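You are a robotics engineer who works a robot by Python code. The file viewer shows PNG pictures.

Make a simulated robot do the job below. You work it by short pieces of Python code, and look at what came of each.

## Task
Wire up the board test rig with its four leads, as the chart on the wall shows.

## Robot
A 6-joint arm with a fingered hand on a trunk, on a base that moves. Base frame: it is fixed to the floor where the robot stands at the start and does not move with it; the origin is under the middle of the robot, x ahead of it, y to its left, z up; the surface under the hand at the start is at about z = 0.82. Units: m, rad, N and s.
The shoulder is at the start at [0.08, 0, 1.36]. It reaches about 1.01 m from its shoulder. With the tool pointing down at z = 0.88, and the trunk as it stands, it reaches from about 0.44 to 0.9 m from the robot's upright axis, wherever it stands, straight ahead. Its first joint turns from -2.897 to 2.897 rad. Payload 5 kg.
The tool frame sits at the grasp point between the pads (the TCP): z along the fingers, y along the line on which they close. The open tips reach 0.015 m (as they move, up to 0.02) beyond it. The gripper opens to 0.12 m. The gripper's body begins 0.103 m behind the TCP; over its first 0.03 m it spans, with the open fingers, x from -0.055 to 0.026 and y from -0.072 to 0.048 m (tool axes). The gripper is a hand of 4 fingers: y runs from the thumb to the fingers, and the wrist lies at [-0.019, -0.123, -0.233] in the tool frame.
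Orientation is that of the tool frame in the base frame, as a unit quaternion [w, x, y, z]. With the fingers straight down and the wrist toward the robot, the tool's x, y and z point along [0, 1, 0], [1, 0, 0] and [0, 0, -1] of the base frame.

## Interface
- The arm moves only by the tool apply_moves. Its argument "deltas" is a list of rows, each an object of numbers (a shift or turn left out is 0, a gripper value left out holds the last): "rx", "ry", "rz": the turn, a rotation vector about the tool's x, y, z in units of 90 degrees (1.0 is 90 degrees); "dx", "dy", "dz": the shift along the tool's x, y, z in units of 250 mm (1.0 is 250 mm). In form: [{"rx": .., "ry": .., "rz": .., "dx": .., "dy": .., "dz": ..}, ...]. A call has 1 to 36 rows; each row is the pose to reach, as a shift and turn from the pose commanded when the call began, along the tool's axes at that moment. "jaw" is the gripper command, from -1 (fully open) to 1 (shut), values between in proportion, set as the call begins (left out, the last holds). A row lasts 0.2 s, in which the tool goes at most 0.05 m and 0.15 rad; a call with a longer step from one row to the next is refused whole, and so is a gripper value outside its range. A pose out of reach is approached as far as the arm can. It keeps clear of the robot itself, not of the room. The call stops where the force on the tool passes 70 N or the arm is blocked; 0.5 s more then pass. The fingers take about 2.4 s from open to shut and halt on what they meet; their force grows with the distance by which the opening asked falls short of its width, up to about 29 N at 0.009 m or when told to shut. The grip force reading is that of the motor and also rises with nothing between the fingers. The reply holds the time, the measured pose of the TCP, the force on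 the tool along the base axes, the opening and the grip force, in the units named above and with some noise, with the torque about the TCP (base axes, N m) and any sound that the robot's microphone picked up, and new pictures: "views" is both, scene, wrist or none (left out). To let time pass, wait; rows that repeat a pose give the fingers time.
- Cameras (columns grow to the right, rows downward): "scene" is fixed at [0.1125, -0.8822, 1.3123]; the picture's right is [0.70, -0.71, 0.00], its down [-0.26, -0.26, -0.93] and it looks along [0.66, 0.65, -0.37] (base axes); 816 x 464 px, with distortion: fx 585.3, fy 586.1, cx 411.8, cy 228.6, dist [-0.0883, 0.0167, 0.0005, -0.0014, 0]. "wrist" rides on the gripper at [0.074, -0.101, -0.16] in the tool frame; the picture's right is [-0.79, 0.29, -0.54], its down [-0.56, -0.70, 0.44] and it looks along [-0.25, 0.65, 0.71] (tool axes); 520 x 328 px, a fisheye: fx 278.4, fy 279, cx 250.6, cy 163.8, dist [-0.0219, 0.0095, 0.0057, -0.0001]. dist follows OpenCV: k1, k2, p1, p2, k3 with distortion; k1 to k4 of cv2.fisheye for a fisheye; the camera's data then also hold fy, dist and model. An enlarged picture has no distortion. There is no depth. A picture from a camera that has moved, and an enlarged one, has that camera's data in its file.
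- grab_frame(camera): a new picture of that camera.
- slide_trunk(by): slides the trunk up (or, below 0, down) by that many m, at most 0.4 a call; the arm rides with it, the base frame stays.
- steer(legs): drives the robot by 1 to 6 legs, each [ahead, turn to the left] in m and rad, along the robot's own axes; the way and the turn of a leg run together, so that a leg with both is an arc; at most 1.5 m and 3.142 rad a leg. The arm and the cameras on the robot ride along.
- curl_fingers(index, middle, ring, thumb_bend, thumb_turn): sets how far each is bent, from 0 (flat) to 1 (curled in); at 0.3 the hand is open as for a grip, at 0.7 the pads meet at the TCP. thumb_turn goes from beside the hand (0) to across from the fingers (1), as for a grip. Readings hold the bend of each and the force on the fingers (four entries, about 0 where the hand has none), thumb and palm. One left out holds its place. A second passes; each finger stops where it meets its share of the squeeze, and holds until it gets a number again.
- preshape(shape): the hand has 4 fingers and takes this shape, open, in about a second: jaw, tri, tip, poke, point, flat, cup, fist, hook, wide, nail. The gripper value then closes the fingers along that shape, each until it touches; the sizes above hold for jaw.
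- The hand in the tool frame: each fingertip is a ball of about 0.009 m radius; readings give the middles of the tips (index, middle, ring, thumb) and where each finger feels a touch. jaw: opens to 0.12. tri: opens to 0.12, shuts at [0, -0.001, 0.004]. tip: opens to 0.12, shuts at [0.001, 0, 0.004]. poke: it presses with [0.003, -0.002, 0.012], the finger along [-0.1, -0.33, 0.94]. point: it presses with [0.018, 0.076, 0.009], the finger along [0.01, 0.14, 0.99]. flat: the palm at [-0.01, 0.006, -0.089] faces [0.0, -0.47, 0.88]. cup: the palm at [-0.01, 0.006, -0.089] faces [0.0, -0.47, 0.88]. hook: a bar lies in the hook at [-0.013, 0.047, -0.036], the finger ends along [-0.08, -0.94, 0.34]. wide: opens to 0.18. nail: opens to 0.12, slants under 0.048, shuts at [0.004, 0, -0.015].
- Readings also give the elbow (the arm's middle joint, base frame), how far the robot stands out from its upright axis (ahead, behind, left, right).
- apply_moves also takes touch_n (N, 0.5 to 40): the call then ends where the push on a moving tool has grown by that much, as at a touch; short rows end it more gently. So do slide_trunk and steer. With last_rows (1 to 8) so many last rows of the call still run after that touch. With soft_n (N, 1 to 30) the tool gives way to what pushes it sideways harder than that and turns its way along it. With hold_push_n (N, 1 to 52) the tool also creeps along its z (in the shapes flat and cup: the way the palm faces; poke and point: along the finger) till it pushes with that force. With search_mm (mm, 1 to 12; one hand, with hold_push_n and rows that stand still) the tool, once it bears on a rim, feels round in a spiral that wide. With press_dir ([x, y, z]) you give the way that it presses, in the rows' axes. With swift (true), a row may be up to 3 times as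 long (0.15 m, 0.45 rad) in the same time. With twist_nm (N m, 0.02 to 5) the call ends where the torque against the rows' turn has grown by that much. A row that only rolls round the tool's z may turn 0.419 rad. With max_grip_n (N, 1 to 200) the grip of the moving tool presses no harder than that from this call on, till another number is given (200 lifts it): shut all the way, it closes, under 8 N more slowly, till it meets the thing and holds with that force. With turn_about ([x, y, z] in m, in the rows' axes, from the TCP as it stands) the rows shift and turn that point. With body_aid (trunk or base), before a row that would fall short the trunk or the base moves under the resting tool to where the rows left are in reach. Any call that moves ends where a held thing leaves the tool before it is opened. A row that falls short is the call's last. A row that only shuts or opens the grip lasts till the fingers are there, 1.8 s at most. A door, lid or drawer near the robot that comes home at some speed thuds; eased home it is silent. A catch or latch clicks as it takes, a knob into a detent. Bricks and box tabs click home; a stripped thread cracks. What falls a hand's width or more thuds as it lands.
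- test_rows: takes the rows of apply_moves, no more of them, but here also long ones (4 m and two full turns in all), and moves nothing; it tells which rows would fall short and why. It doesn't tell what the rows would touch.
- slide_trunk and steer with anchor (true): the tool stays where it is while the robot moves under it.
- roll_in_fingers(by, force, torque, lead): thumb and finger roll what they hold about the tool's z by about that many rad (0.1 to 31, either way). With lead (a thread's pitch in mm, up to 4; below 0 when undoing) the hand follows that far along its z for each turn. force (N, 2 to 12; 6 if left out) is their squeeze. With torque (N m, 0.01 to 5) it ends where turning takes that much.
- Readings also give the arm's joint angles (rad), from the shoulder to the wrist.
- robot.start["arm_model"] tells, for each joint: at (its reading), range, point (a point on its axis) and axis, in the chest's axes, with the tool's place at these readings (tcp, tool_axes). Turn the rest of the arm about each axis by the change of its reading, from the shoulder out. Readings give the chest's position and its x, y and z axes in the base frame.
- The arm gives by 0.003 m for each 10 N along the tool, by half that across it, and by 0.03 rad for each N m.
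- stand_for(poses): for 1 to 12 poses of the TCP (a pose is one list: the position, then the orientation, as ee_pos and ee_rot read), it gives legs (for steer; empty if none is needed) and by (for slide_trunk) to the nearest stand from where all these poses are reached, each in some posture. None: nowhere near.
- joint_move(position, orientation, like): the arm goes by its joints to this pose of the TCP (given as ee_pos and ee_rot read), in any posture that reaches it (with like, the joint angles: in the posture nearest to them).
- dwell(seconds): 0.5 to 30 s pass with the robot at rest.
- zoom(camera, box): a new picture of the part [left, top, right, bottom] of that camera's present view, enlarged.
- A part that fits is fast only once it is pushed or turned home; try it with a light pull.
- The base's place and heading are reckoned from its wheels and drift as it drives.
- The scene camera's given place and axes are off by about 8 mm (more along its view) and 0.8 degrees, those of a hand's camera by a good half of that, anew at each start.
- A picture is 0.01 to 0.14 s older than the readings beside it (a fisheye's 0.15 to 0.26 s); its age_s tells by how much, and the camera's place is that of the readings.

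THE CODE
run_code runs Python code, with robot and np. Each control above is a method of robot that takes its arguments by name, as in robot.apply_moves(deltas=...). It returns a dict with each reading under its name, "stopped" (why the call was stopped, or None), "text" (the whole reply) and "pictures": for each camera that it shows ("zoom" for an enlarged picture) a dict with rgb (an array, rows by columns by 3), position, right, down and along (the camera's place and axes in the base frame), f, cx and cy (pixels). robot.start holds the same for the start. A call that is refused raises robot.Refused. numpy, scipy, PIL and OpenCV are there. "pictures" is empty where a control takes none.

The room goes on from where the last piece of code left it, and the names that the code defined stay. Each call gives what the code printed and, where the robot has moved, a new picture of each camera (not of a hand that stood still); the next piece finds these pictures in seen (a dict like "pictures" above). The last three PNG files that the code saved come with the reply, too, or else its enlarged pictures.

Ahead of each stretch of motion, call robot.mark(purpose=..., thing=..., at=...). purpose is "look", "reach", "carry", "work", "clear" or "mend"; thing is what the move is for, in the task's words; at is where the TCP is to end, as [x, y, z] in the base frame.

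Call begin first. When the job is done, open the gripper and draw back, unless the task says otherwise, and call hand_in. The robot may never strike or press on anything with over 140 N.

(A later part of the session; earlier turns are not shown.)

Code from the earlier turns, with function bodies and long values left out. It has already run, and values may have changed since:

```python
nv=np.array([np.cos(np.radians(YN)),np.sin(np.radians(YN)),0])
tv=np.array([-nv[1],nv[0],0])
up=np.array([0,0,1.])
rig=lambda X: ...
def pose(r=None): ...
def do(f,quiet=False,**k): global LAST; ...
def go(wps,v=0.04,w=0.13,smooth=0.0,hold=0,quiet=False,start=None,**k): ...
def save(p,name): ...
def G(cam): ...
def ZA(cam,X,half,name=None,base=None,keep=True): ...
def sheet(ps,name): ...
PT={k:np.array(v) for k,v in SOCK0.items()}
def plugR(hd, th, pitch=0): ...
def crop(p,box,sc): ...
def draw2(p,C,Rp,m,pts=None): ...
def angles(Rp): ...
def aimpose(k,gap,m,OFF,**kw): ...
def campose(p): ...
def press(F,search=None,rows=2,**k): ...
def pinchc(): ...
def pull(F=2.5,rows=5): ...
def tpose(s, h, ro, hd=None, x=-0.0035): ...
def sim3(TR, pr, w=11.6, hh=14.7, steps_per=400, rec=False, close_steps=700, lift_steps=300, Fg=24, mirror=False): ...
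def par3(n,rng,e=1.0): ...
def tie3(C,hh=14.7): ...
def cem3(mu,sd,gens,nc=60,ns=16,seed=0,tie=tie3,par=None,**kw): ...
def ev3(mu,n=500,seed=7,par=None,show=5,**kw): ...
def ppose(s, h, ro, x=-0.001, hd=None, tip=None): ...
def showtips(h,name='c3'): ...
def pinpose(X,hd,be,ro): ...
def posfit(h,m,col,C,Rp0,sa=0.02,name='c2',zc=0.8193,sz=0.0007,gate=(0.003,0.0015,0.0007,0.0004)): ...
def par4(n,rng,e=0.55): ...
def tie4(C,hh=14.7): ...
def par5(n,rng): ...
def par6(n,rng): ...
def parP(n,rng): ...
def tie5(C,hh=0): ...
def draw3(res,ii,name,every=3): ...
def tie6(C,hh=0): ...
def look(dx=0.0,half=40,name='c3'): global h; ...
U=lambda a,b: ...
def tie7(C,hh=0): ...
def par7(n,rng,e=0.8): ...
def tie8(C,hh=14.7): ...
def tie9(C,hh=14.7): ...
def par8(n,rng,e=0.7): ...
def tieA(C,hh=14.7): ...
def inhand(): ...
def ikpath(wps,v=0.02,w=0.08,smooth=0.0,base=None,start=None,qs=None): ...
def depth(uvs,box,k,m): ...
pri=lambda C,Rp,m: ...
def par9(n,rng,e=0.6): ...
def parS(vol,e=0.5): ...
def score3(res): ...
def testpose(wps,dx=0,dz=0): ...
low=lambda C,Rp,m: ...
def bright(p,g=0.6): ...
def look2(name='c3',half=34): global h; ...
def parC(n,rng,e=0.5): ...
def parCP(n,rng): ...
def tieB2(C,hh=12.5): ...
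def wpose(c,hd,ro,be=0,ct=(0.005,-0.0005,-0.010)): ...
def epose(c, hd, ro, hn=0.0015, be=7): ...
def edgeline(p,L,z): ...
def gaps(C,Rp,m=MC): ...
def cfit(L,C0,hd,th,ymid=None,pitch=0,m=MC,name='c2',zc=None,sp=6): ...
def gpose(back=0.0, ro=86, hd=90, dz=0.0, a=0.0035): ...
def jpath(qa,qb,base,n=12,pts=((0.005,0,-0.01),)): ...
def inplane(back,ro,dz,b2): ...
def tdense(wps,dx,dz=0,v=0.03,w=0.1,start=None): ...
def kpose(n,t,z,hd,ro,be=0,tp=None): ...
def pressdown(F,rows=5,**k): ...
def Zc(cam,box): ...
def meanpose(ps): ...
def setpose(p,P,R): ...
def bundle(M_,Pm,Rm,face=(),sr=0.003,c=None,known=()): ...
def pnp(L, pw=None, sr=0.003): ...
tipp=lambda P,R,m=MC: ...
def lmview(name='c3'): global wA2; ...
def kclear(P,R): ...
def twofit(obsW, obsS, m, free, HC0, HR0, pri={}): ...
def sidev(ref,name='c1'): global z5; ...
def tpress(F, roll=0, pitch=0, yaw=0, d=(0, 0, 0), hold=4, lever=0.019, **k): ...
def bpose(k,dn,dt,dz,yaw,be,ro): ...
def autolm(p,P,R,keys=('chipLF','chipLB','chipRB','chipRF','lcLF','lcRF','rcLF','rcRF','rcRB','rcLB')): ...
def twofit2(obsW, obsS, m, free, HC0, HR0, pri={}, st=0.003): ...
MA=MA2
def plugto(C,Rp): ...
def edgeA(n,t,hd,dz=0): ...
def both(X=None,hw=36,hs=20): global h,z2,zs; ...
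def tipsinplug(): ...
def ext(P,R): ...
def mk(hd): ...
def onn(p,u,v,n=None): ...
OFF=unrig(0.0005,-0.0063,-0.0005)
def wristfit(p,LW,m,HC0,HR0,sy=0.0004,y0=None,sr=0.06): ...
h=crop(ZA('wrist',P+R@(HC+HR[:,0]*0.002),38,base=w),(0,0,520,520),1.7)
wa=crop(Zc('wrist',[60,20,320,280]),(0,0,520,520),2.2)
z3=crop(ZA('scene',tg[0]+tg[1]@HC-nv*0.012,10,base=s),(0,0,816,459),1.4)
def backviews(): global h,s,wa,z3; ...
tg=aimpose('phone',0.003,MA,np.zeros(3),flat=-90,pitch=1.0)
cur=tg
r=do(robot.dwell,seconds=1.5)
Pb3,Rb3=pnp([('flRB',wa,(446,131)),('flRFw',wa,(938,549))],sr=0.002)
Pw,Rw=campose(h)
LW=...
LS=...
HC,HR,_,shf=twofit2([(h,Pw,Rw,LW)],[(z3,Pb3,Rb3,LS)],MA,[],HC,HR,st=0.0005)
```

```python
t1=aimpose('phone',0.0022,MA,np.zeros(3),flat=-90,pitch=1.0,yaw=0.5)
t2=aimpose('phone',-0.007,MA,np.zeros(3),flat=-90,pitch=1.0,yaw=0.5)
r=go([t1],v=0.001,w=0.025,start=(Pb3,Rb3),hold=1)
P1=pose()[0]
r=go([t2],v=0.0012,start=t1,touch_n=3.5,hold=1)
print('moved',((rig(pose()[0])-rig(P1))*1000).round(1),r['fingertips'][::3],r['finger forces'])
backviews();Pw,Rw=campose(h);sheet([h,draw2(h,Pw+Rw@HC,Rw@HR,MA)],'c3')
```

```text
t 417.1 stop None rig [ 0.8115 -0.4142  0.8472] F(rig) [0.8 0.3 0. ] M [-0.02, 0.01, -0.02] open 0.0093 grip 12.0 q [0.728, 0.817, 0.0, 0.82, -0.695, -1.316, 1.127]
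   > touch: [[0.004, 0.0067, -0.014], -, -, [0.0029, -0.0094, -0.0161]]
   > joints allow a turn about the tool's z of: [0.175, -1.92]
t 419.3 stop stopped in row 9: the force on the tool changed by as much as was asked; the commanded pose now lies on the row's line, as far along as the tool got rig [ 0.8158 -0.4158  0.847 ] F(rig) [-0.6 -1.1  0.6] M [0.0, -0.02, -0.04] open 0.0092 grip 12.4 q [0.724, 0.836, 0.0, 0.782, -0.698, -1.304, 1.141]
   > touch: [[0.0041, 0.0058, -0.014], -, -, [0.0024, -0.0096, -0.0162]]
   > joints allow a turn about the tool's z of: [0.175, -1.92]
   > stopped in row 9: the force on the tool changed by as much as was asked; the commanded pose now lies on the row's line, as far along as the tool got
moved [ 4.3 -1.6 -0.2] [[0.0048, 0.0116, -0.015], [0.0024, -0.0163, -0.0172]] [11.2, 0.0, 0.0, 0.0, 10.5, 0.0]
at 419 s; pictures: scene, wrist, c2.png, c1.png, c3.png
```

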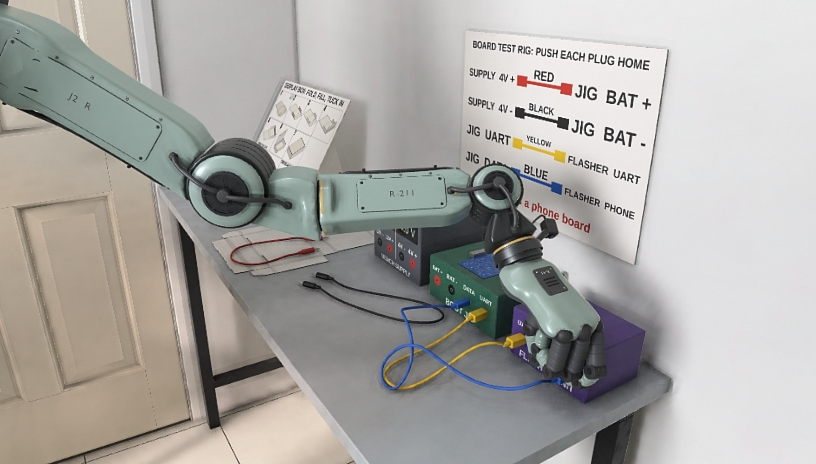

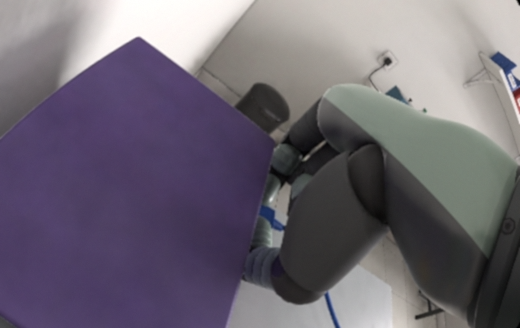

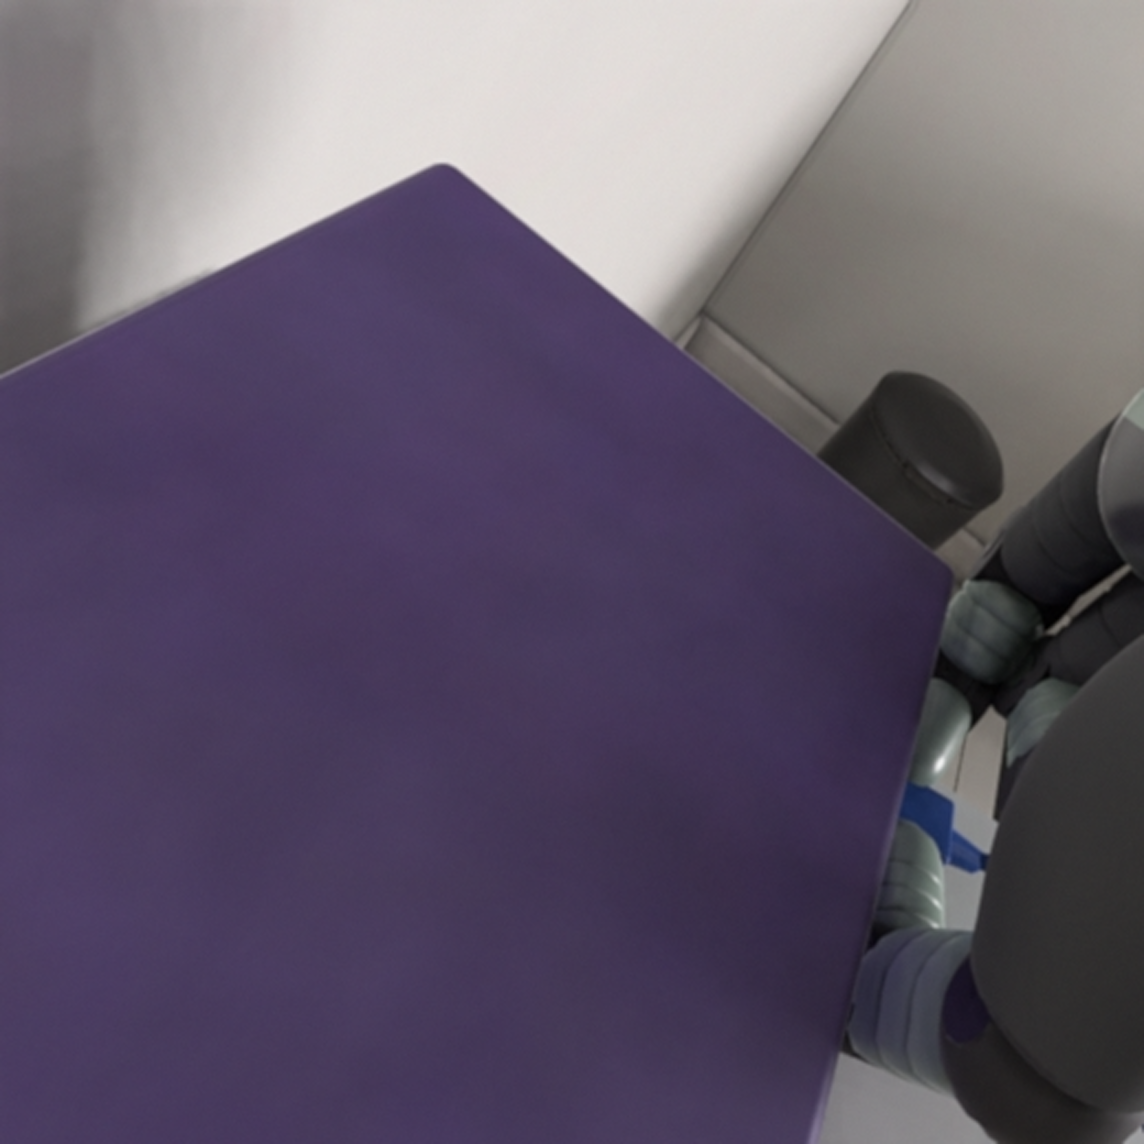

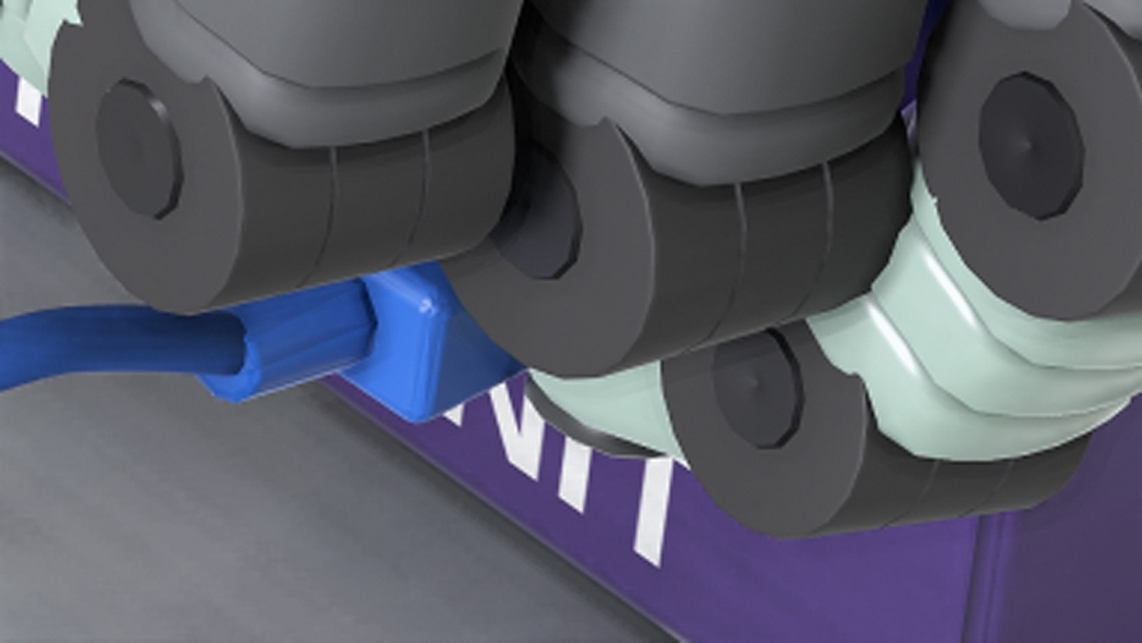

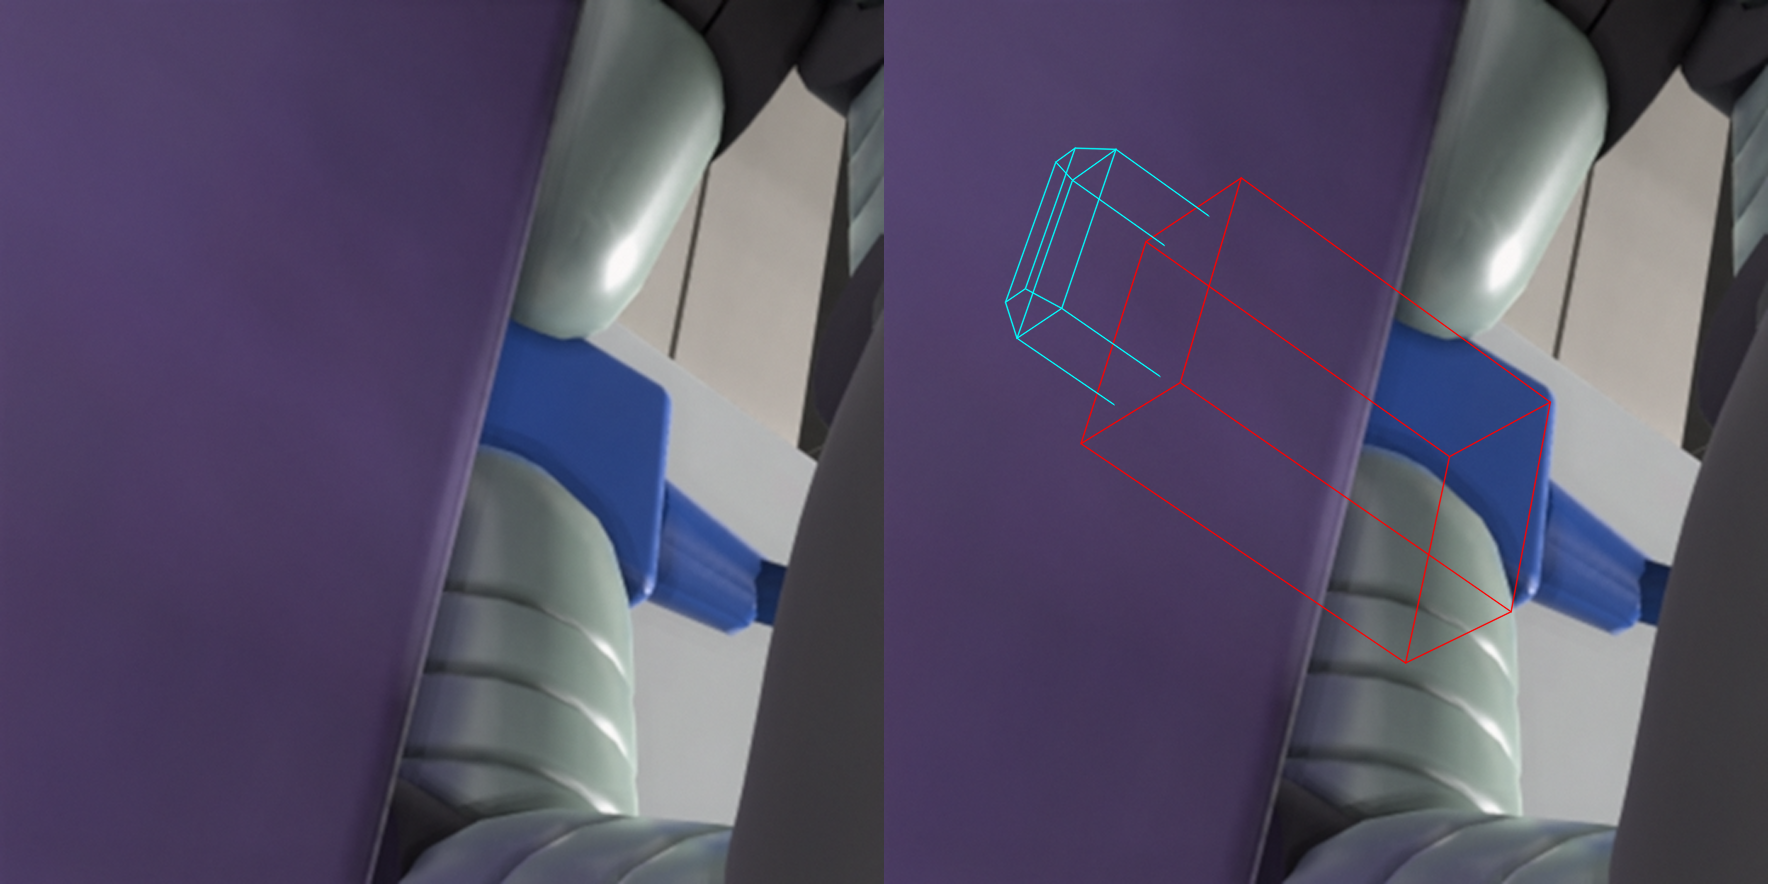

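```python
Pb3,Rb3=pnp([('flRB',wa,(444,163)),('flRFw',wa,(951,571))],sr=0.002)
Pw,Rw=campose(h)
LW=[('c',(-1,1,-1),(667,393),0.0002),('c',(-1,-1,-1),(651,593),0.0003),('e',(0,1,-1),(584,337),0.0002),('boot',1,(745,598),0.0005)]
LS=[('c',(-1,1,1),(417,422),0.0002),('c',(-1,1,-1),(432,303),0.0003),('e',(0,1,1),(522,371),0.0002),('boot',1,(228,360),0.0006)]
HC,HR,_,shf=twofit2([(h,Pw,Rw,LW)],[(z3,Pb3,Rb3,LS)],MA,[],HC,HR,st=0.0005)
inhand();tipsinplug();print('tip now',tipp(Pb3,Rb3,MA),angles(Rb3@HR),'slot',rig(PT['phone']),'shift',rig(shf),'centre',rig(Pb3+Rb3@HC))
save(draw2(h,Pw+Rw@HC,Rw@HR,MA),'c3');save(draw2(z3,Pb3+shf+Rb3@HC,Rb3@HR,MA),'c1')
```

```text
off(rig) mm [-1.27 -7.16 -0.47] rot [ 0.    0.01 -0.  ] sd [0.23 0.45 0.34] res [ 0.1  0.1 -0.  -0.1]
{} sd [0.3  0.35 0.47] [1.6 1.3 1.1] shift [-0.2  0.2 -0.1] res [ 0.7  0.1 -0.4  0.1 -0.3 -0.5 -0.5 -0.1 -0.1  1.   0.5 -0.2 -0.5 -0.2 -0.4  0.5 -0.1]
HC [  2.9  -2.2 -12.9] in-hand yaw(left) 3.9 lean -1.5 alpha 98.3
ball [ 1.  13.5 -4. ] touch [ 0.7  7.8 -2.2]
ball [  0.5 -14.5  -2.2] touch [ 0.1 -7.8 -2.1]
tip now [ 0.8408 -0.4178  0.8575] yaw(rig) 3.9 pitch -1.4 left side up -2.1 slot [ 0.8393 -0.4183  0.8572] shift [-0.0002  0.0002 -0.0001] centre [ 0.8189 -0.4193  0.8581]
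at 419 s; pictures: c3.png, c1.png
```

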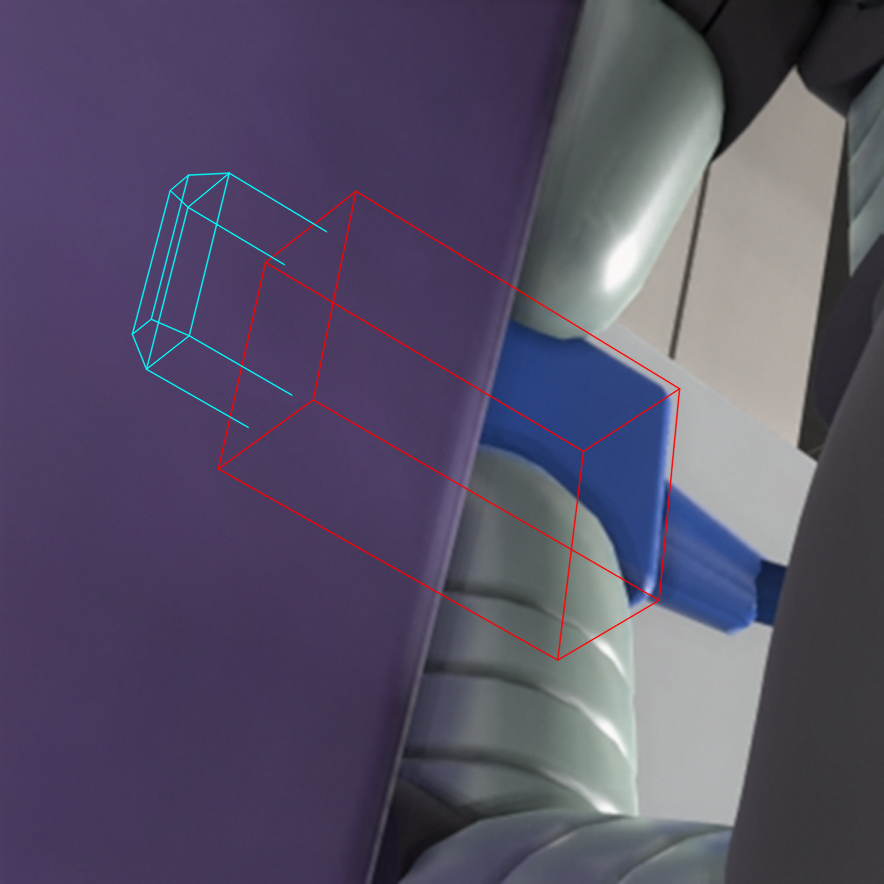

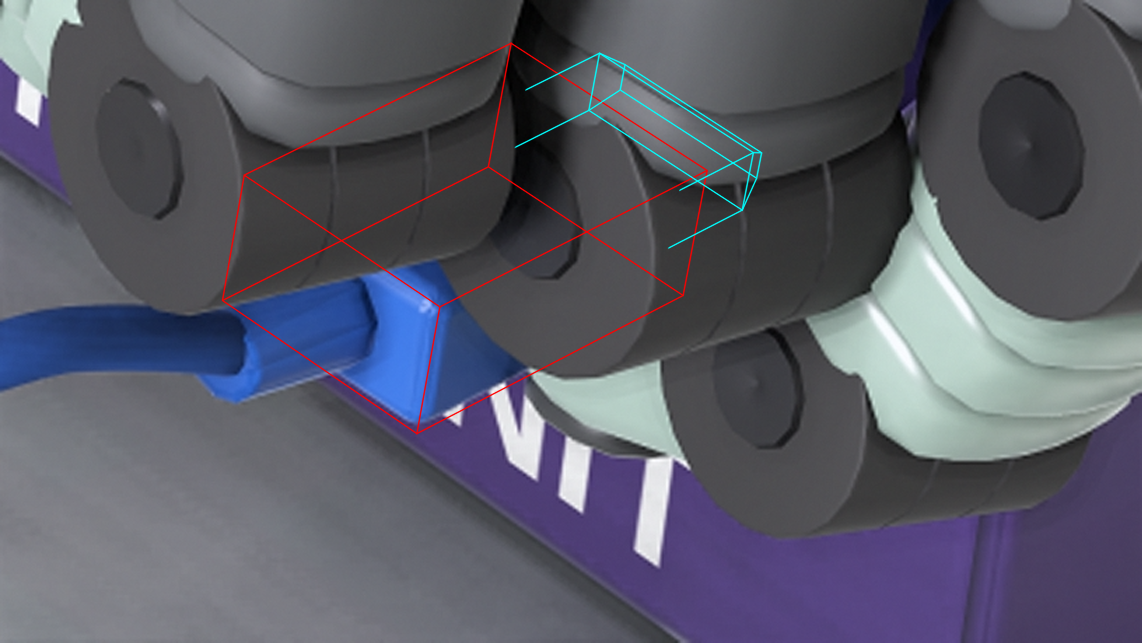

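```python
r=tpress(7,roll=1.5,pitch=1.0,yaw=-4.0,hold=3,lever=0.022)
backviews();Pw,Rw=campose(h);sheet([h,draw2(h,Pw+Rw@HC,Rw@HR,MA)],'c3')
```

```text
t 421.8 stop None rig [ 0.8194 -0.4148  0.8479] F(rig) [-6.2 -1.5  0.7] M [-0.02, -0.12, 0.0] open 0.0099 grip 11.6 q [0.709, 0.871, 0.0, 0.702, -0.747, -1.307, 1.26]
   > mean force: [-6.48, 0.3, 1.11]
   > touch: [[0.0029, 0.0068, -0.014], -, -, [0.0028, -0.01, -0.0158]]
   > joints allow a turn about the tool's z of: [0.175, -1.92]
moved [3.6 0.9 0.9] [11.0, 0.0, 0.1, 0.1, 10.0, 0.0] [[0.0048, 0.0116, -0.015], [0.0024, -0.0163, -0.0172]] [[0.0029, 0.0068, -0.014], None, None, [0.0028, -0.01, -0.0158]]
at 422 s; pictures: scene, wrist, c2.png, c1.png, c3.png
```

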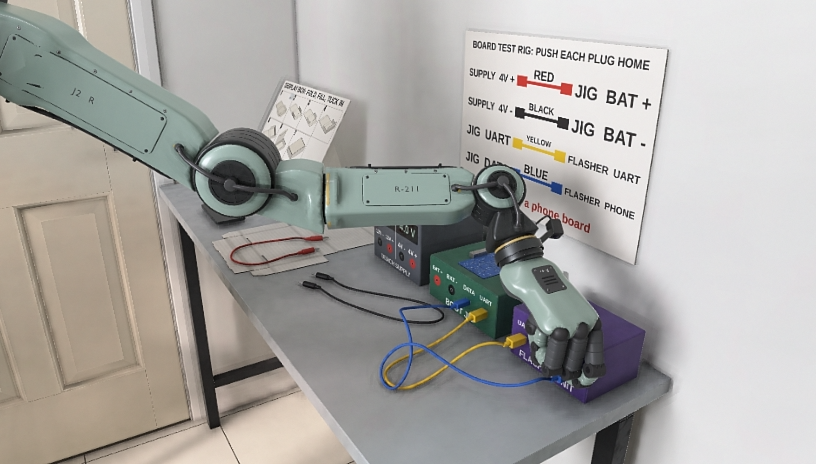

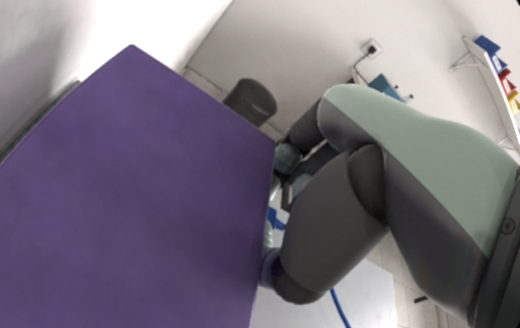

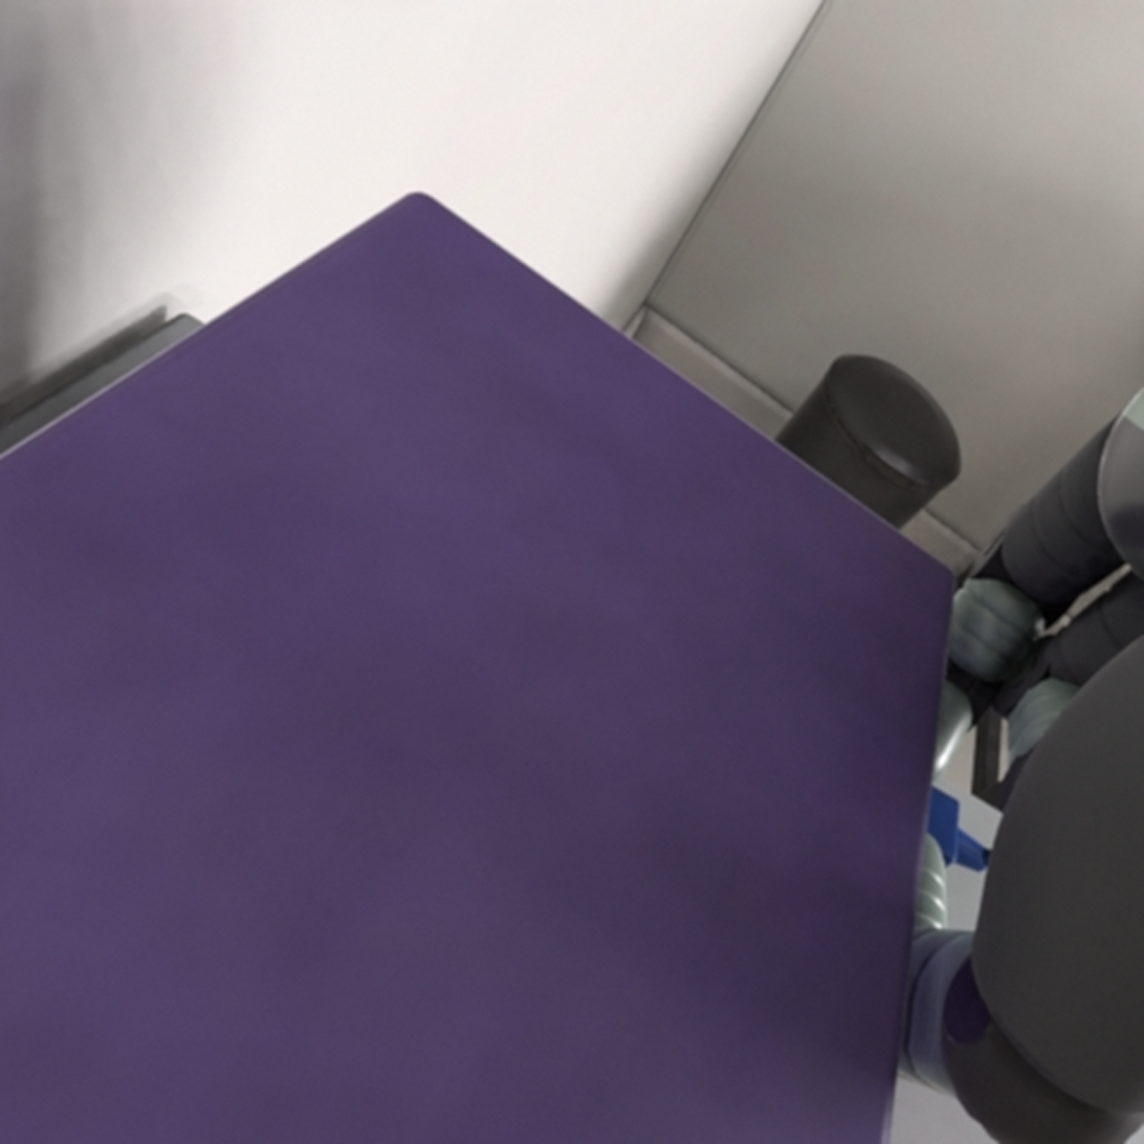

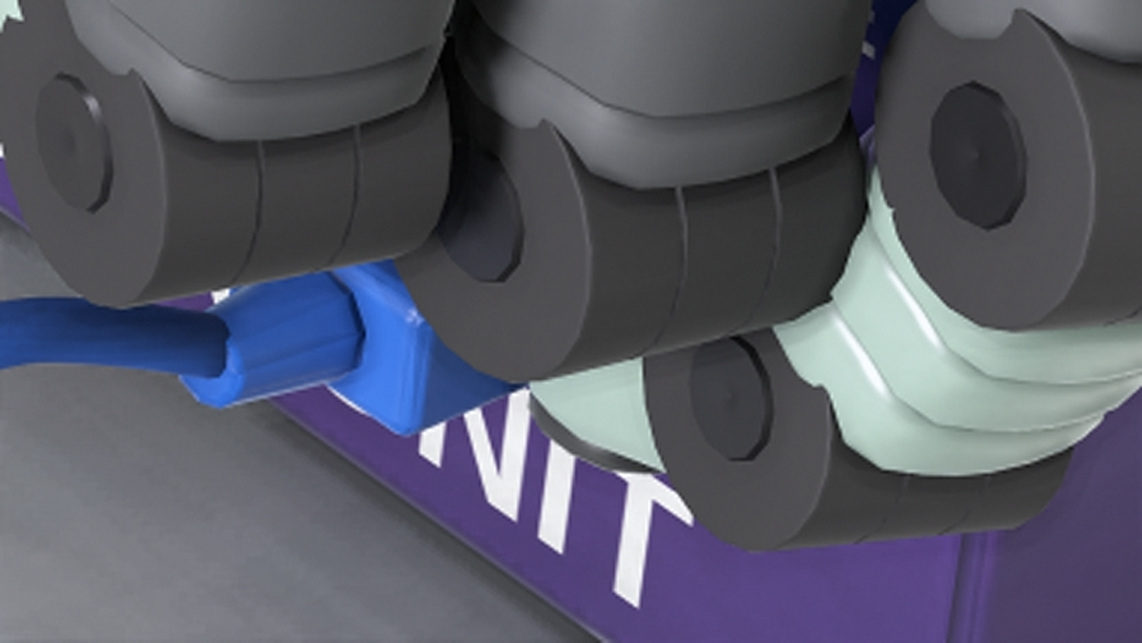

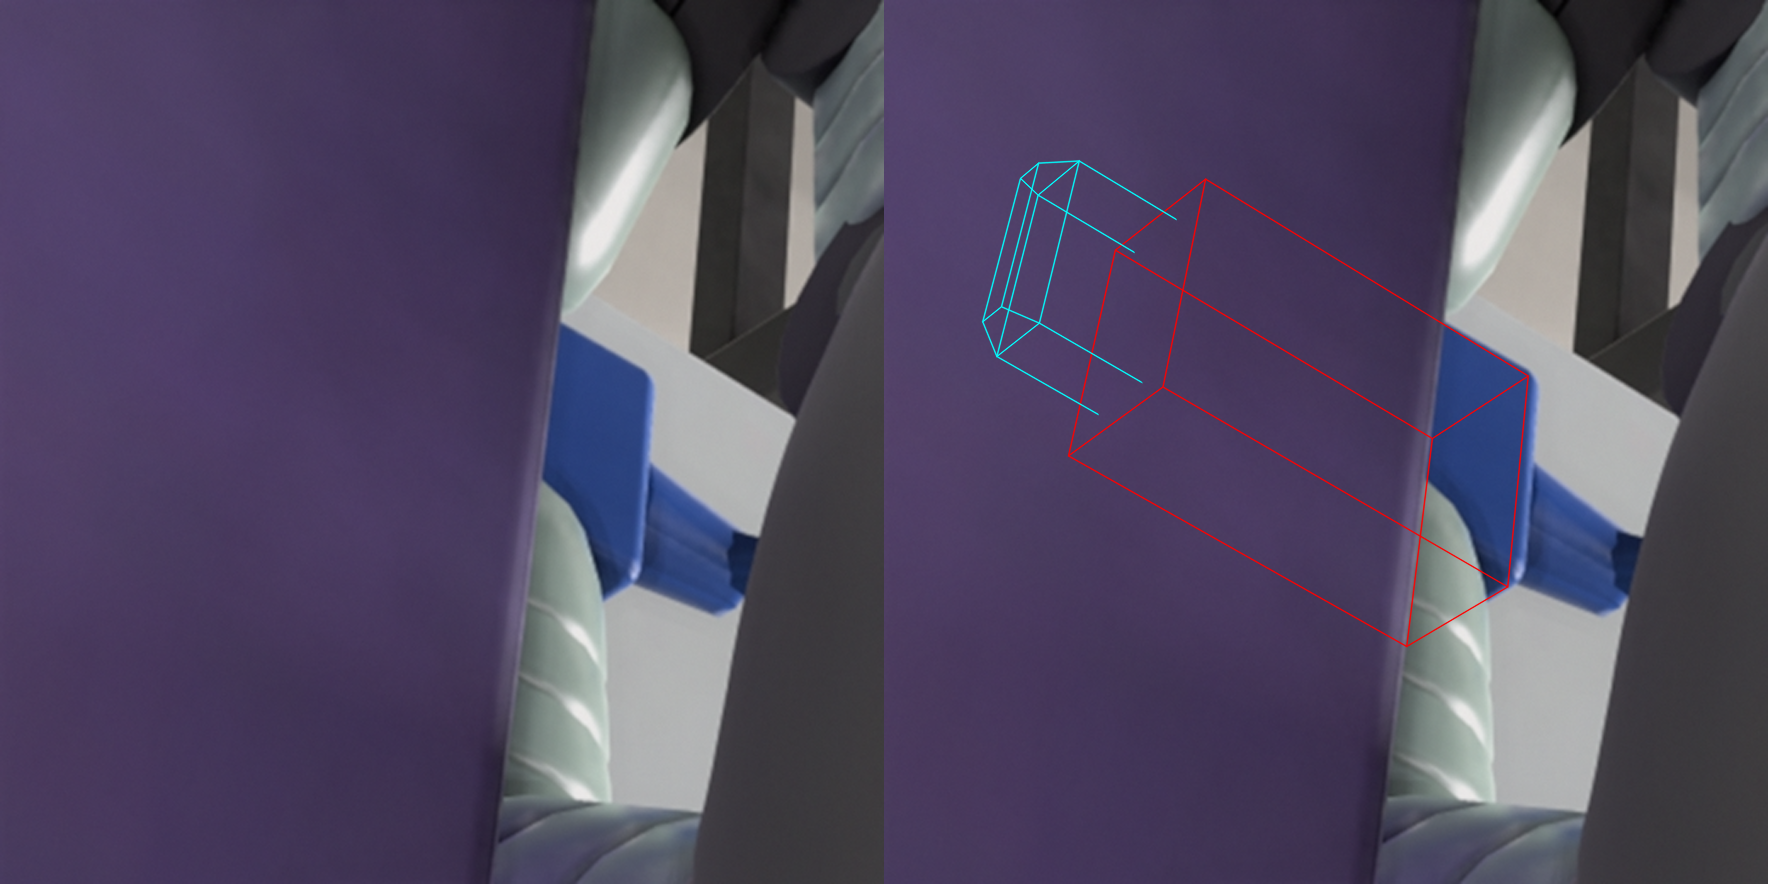

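```python
Pb3,Rb3=pnp([('flRB',wa,(418,192)),('flRFw',wa,(951,572))],sr=0.002)
Pw,Rw=campose(h)
LW=[('c',(-1,1,-1),(650,377),0.0002),('c',(-1,-1,-1),(636,577),0.0003),('e',(0,1,-1),(563,323),0.0002),('boot',1,(727,580),0.0005)]
LS=[('c',(-1,1,1),(409,435),0.0002),('c',(-1,1,-1),(419,319),0.0003),('e',(0,1,1),(522,386),0.0002),('boot',1,(208,362),0.0006)]
HC,HR,_,shf=twofit2([(h,Pw,Rw,LW)],[(z3,Pb3,Rb3,LS)],MA,[],HC,HR,st=0.0005)
inhand();tipsinplug();print('tip now',tipp(Pb3,Rb3,MA),angles(Rb3@HR),'slot',rig(PT['phone']),'shift',rig(shf),'centre',rig(Pb3+Rb3@HC))
print('hand',angles(Rb3@plugR(0,90)),rig(Rb3[:,0]))
w=G('wrist');wt=crop(Zc('wrist',[225,190,335,320]),(0,0,440,520),2.0);save(wt,'c3')
s=G('scene');z4=crop(ZA('scene',PT['phone']+tv*0.04+up*0.02-nv*0.01,26,base=s),(0,0,816,459),1.5);save(z4,'c1')
```

```text
off(rig) mm [-2.62 -6.19 -0.8 ] rot [ 0.  0. -0.] sd [0.25 0.43 0.33] res [ 0.1  0.1 -0.  -0.1]
{} sd [0.31 0.35 0.47] [1.6 1.3 1.1] shift [ 0.2 -0.2  0. ] res [ 0.2  0.1 -0.3  0.2  0.2 -0.4 -0.5 -0.7  0.   0.9 -0.1 -0.2 -0.1  0.5  0.3 -0.5  0.1]
HC [  2.   -1.9 -13.5] in-hand yaw(left) 4.7 lean -1.6 alpha 98.3
ball [ 1.7 13.3 -3.4] touch [ 0.2  8.6 -1.7]
ball [  1.6 -14.7  -1.5] touch [ 1.5 -8.3 -1. ]
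tip now [ 0.843  -0.418   0.8581] yaw(rig) 0.5 pitch -0.6 left side up -0.6 slot [ 0.8393 -0.4183  0.8572] shift [ 0.0002 -0.0002  0.    ] centre [ 0.821  -0.4182  0.8584]
hand yaw(rig) -4.4 pitch -1.5 left side up 7.8 [ 0.9967 -0.0763 -0.0259]
at 422 s; pictures: c3.png, c1.png
```

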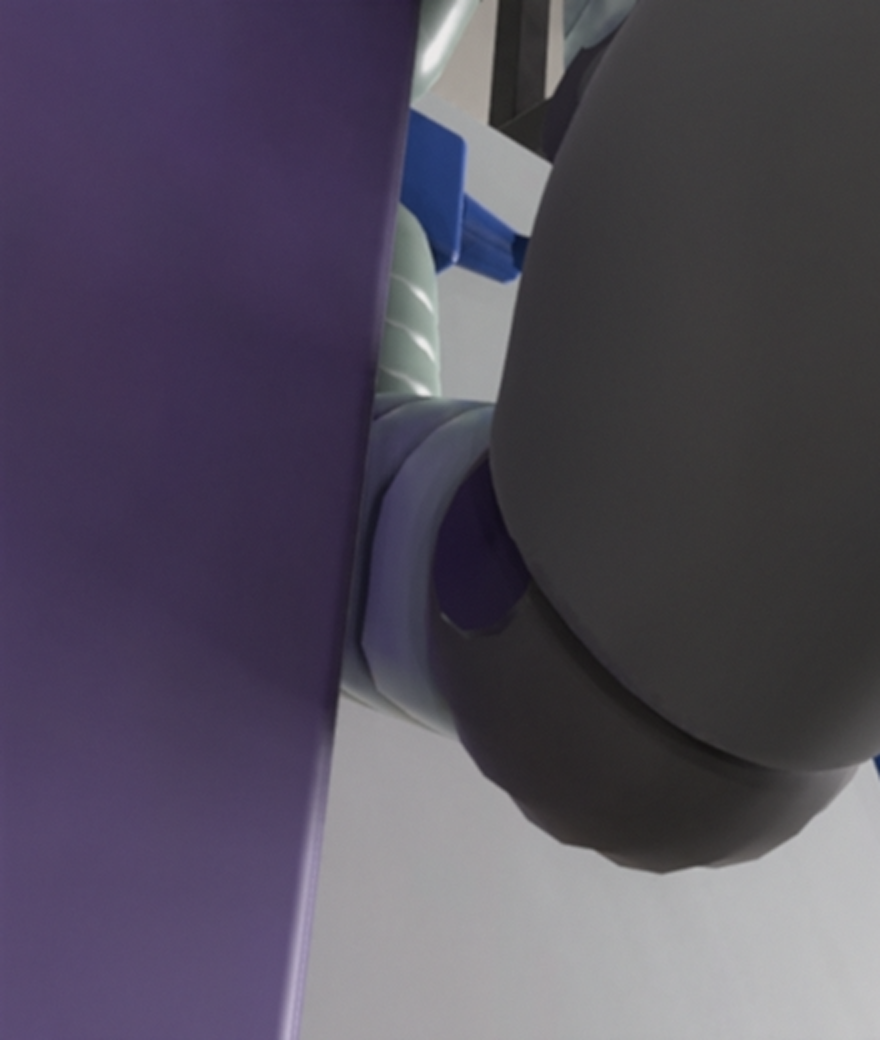

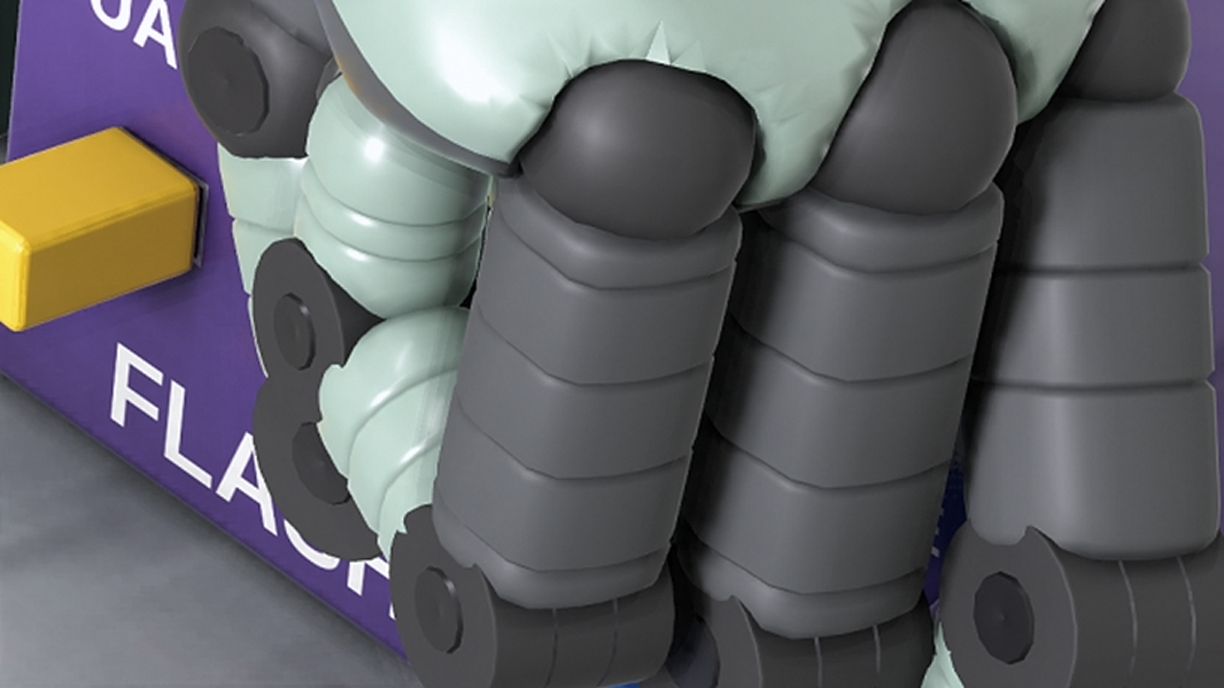

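```python
r=press(12,rows=6,max_grip_n=14);print(r.get('touch'))
backviews();Pw,Rw=campose(h);sheet([h,draw2(h,Pw+Rw@HC,Rw@HR,MA)],'c3')
```

```text
t 423.1 stop None rig [ 0.8226 -0.4149  0.8467] F(rig) [-10.  -1.   2.] M [-0.01, -0.18, 0.05] open 0.0098 grip 14.0 q [0.707, 0.885, 0.0, 0.67, -0.75, -1.299, 1.272]
   > mean force: [-8.89, 1.06, 1.38]
   > touch: [[0.0031, 0.0062, -0.0132], -, -, [0.0013, -0.0084, -0.0164]]
   > joints allow a turn about the tool's z of: [0.0, -1.92]
moved [ 3.2 -0.1 -1.2] [12.3, 0.0, 0.1, 0.0, 11.8, 0.1] [[0.0048, 0.0116, -0.015], [0.0017, -0.017, -0.0172]]
[[0.0031, 0.0062, -0.0132], None, None, [0.0013, -0.0084, -0.0164]]
at 423 s; pictures: scene, wrist, c2.png, c1.png, c3.png
```

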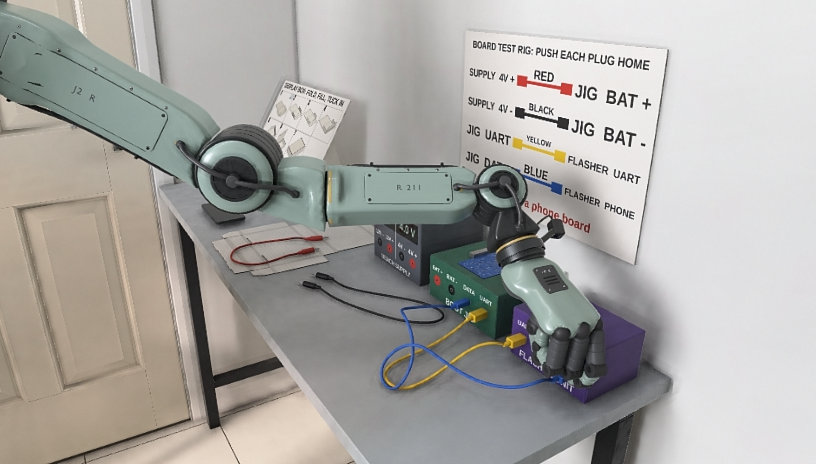

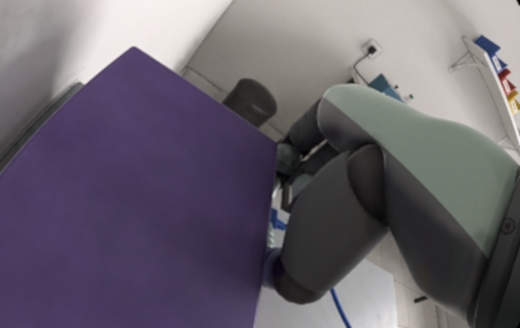

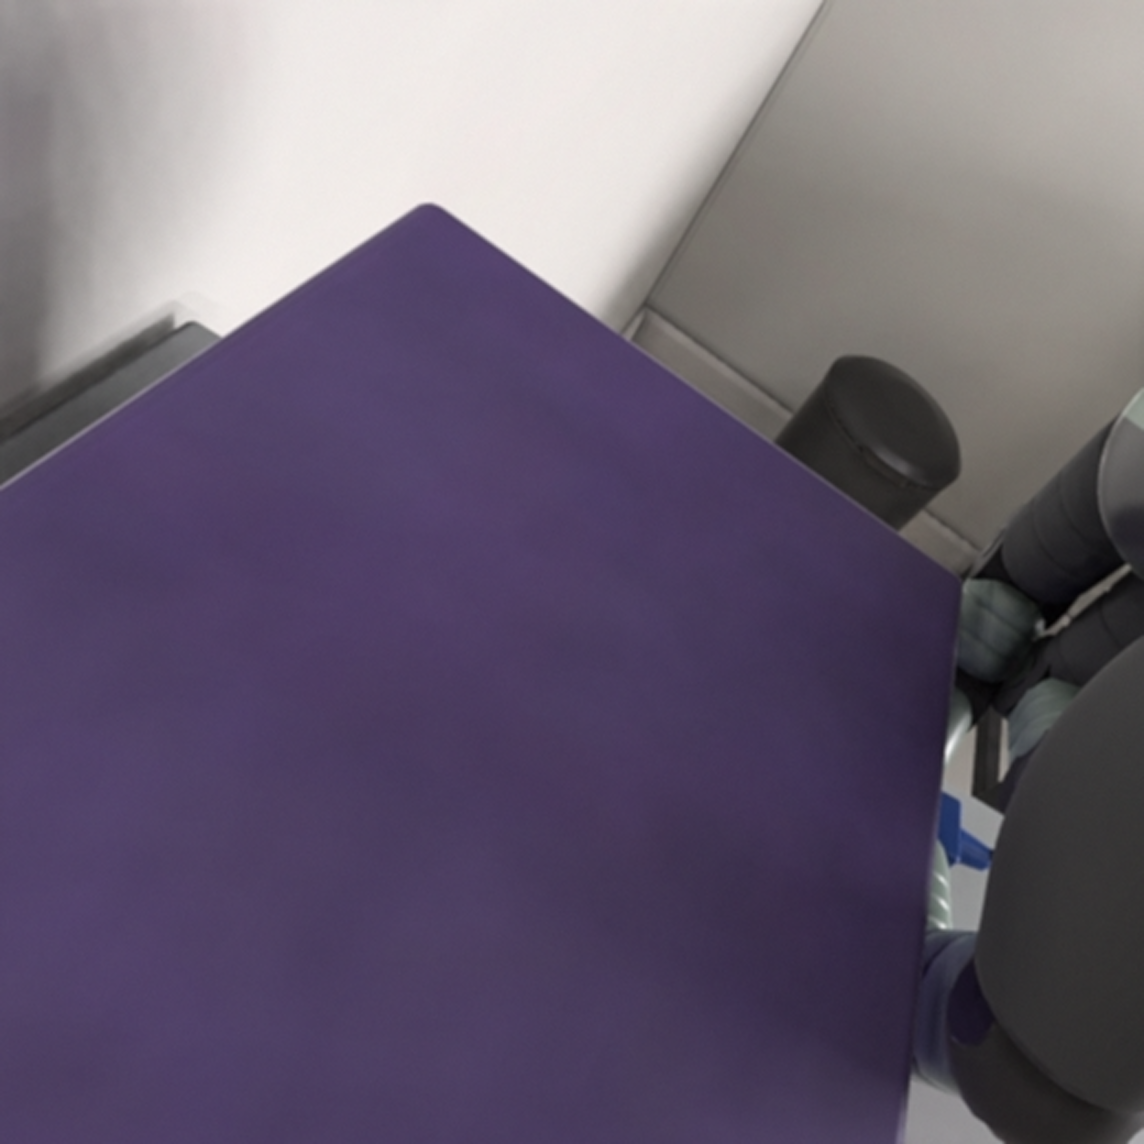

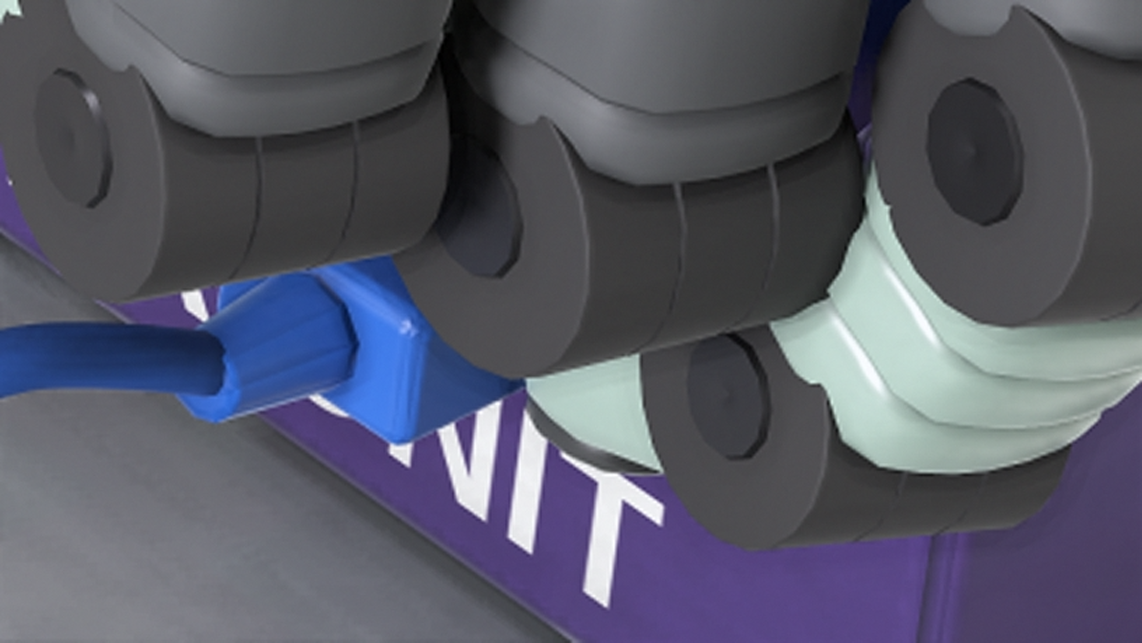

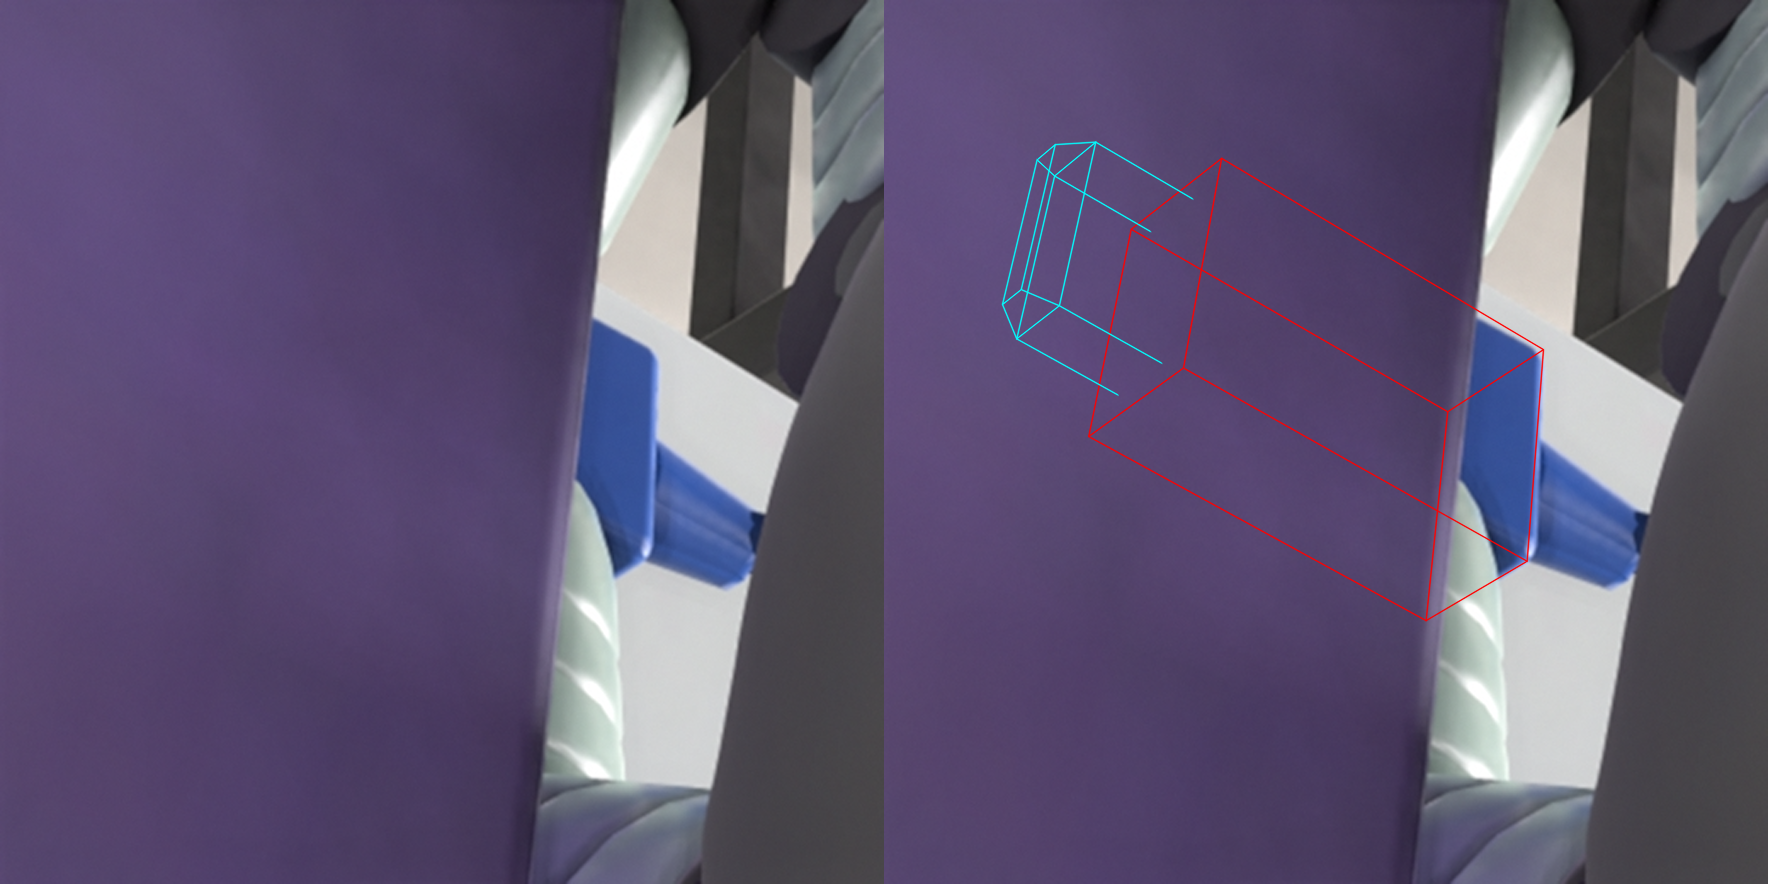

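```python
r=tpress(16,d=(0,0,0.0007),hold=6,lever=0.022)
backviews();Pw,Rw=campose(h);sheet([h,draw2(h,Pw+Rw@HC,Rw@HR,MA)],'c3')
```

```text
t 424.7 stop None rig [ 0.8275 -0.4139  0.846 ] F(rig) [-15.5   1.6   2.2] M [-0.05, -0.31, 0.2] open 0.0097 grip 14.4 q [0.703, 0.911, 0.0, 0.616, -0.756, -1.278, 1.293]
   > mean force: [-11.77, 2.5, 1.59]
   > touch: [[0.0027, 0.006, -0.0139], -, -, [0.001, -0.0085, -0.0155]]
   > joints allow a turn about the tool's z of: [0.0, -1.92]
   > heard: snap
moved [ 4.9  1.  -0.7] [11.6, 0.1, 0.0, 0.0, 15.4, 0.0] [[0.0048, 0.0116, -0.015], [0.0017, -0.017, -0.0172]] [[0.0027, 0.006, -0.0139], None, None, [0.001, -0.0085, -0.0155]]
at 425 s; pictures: scene, wrist, c2.png, c1.png, c3.png
```

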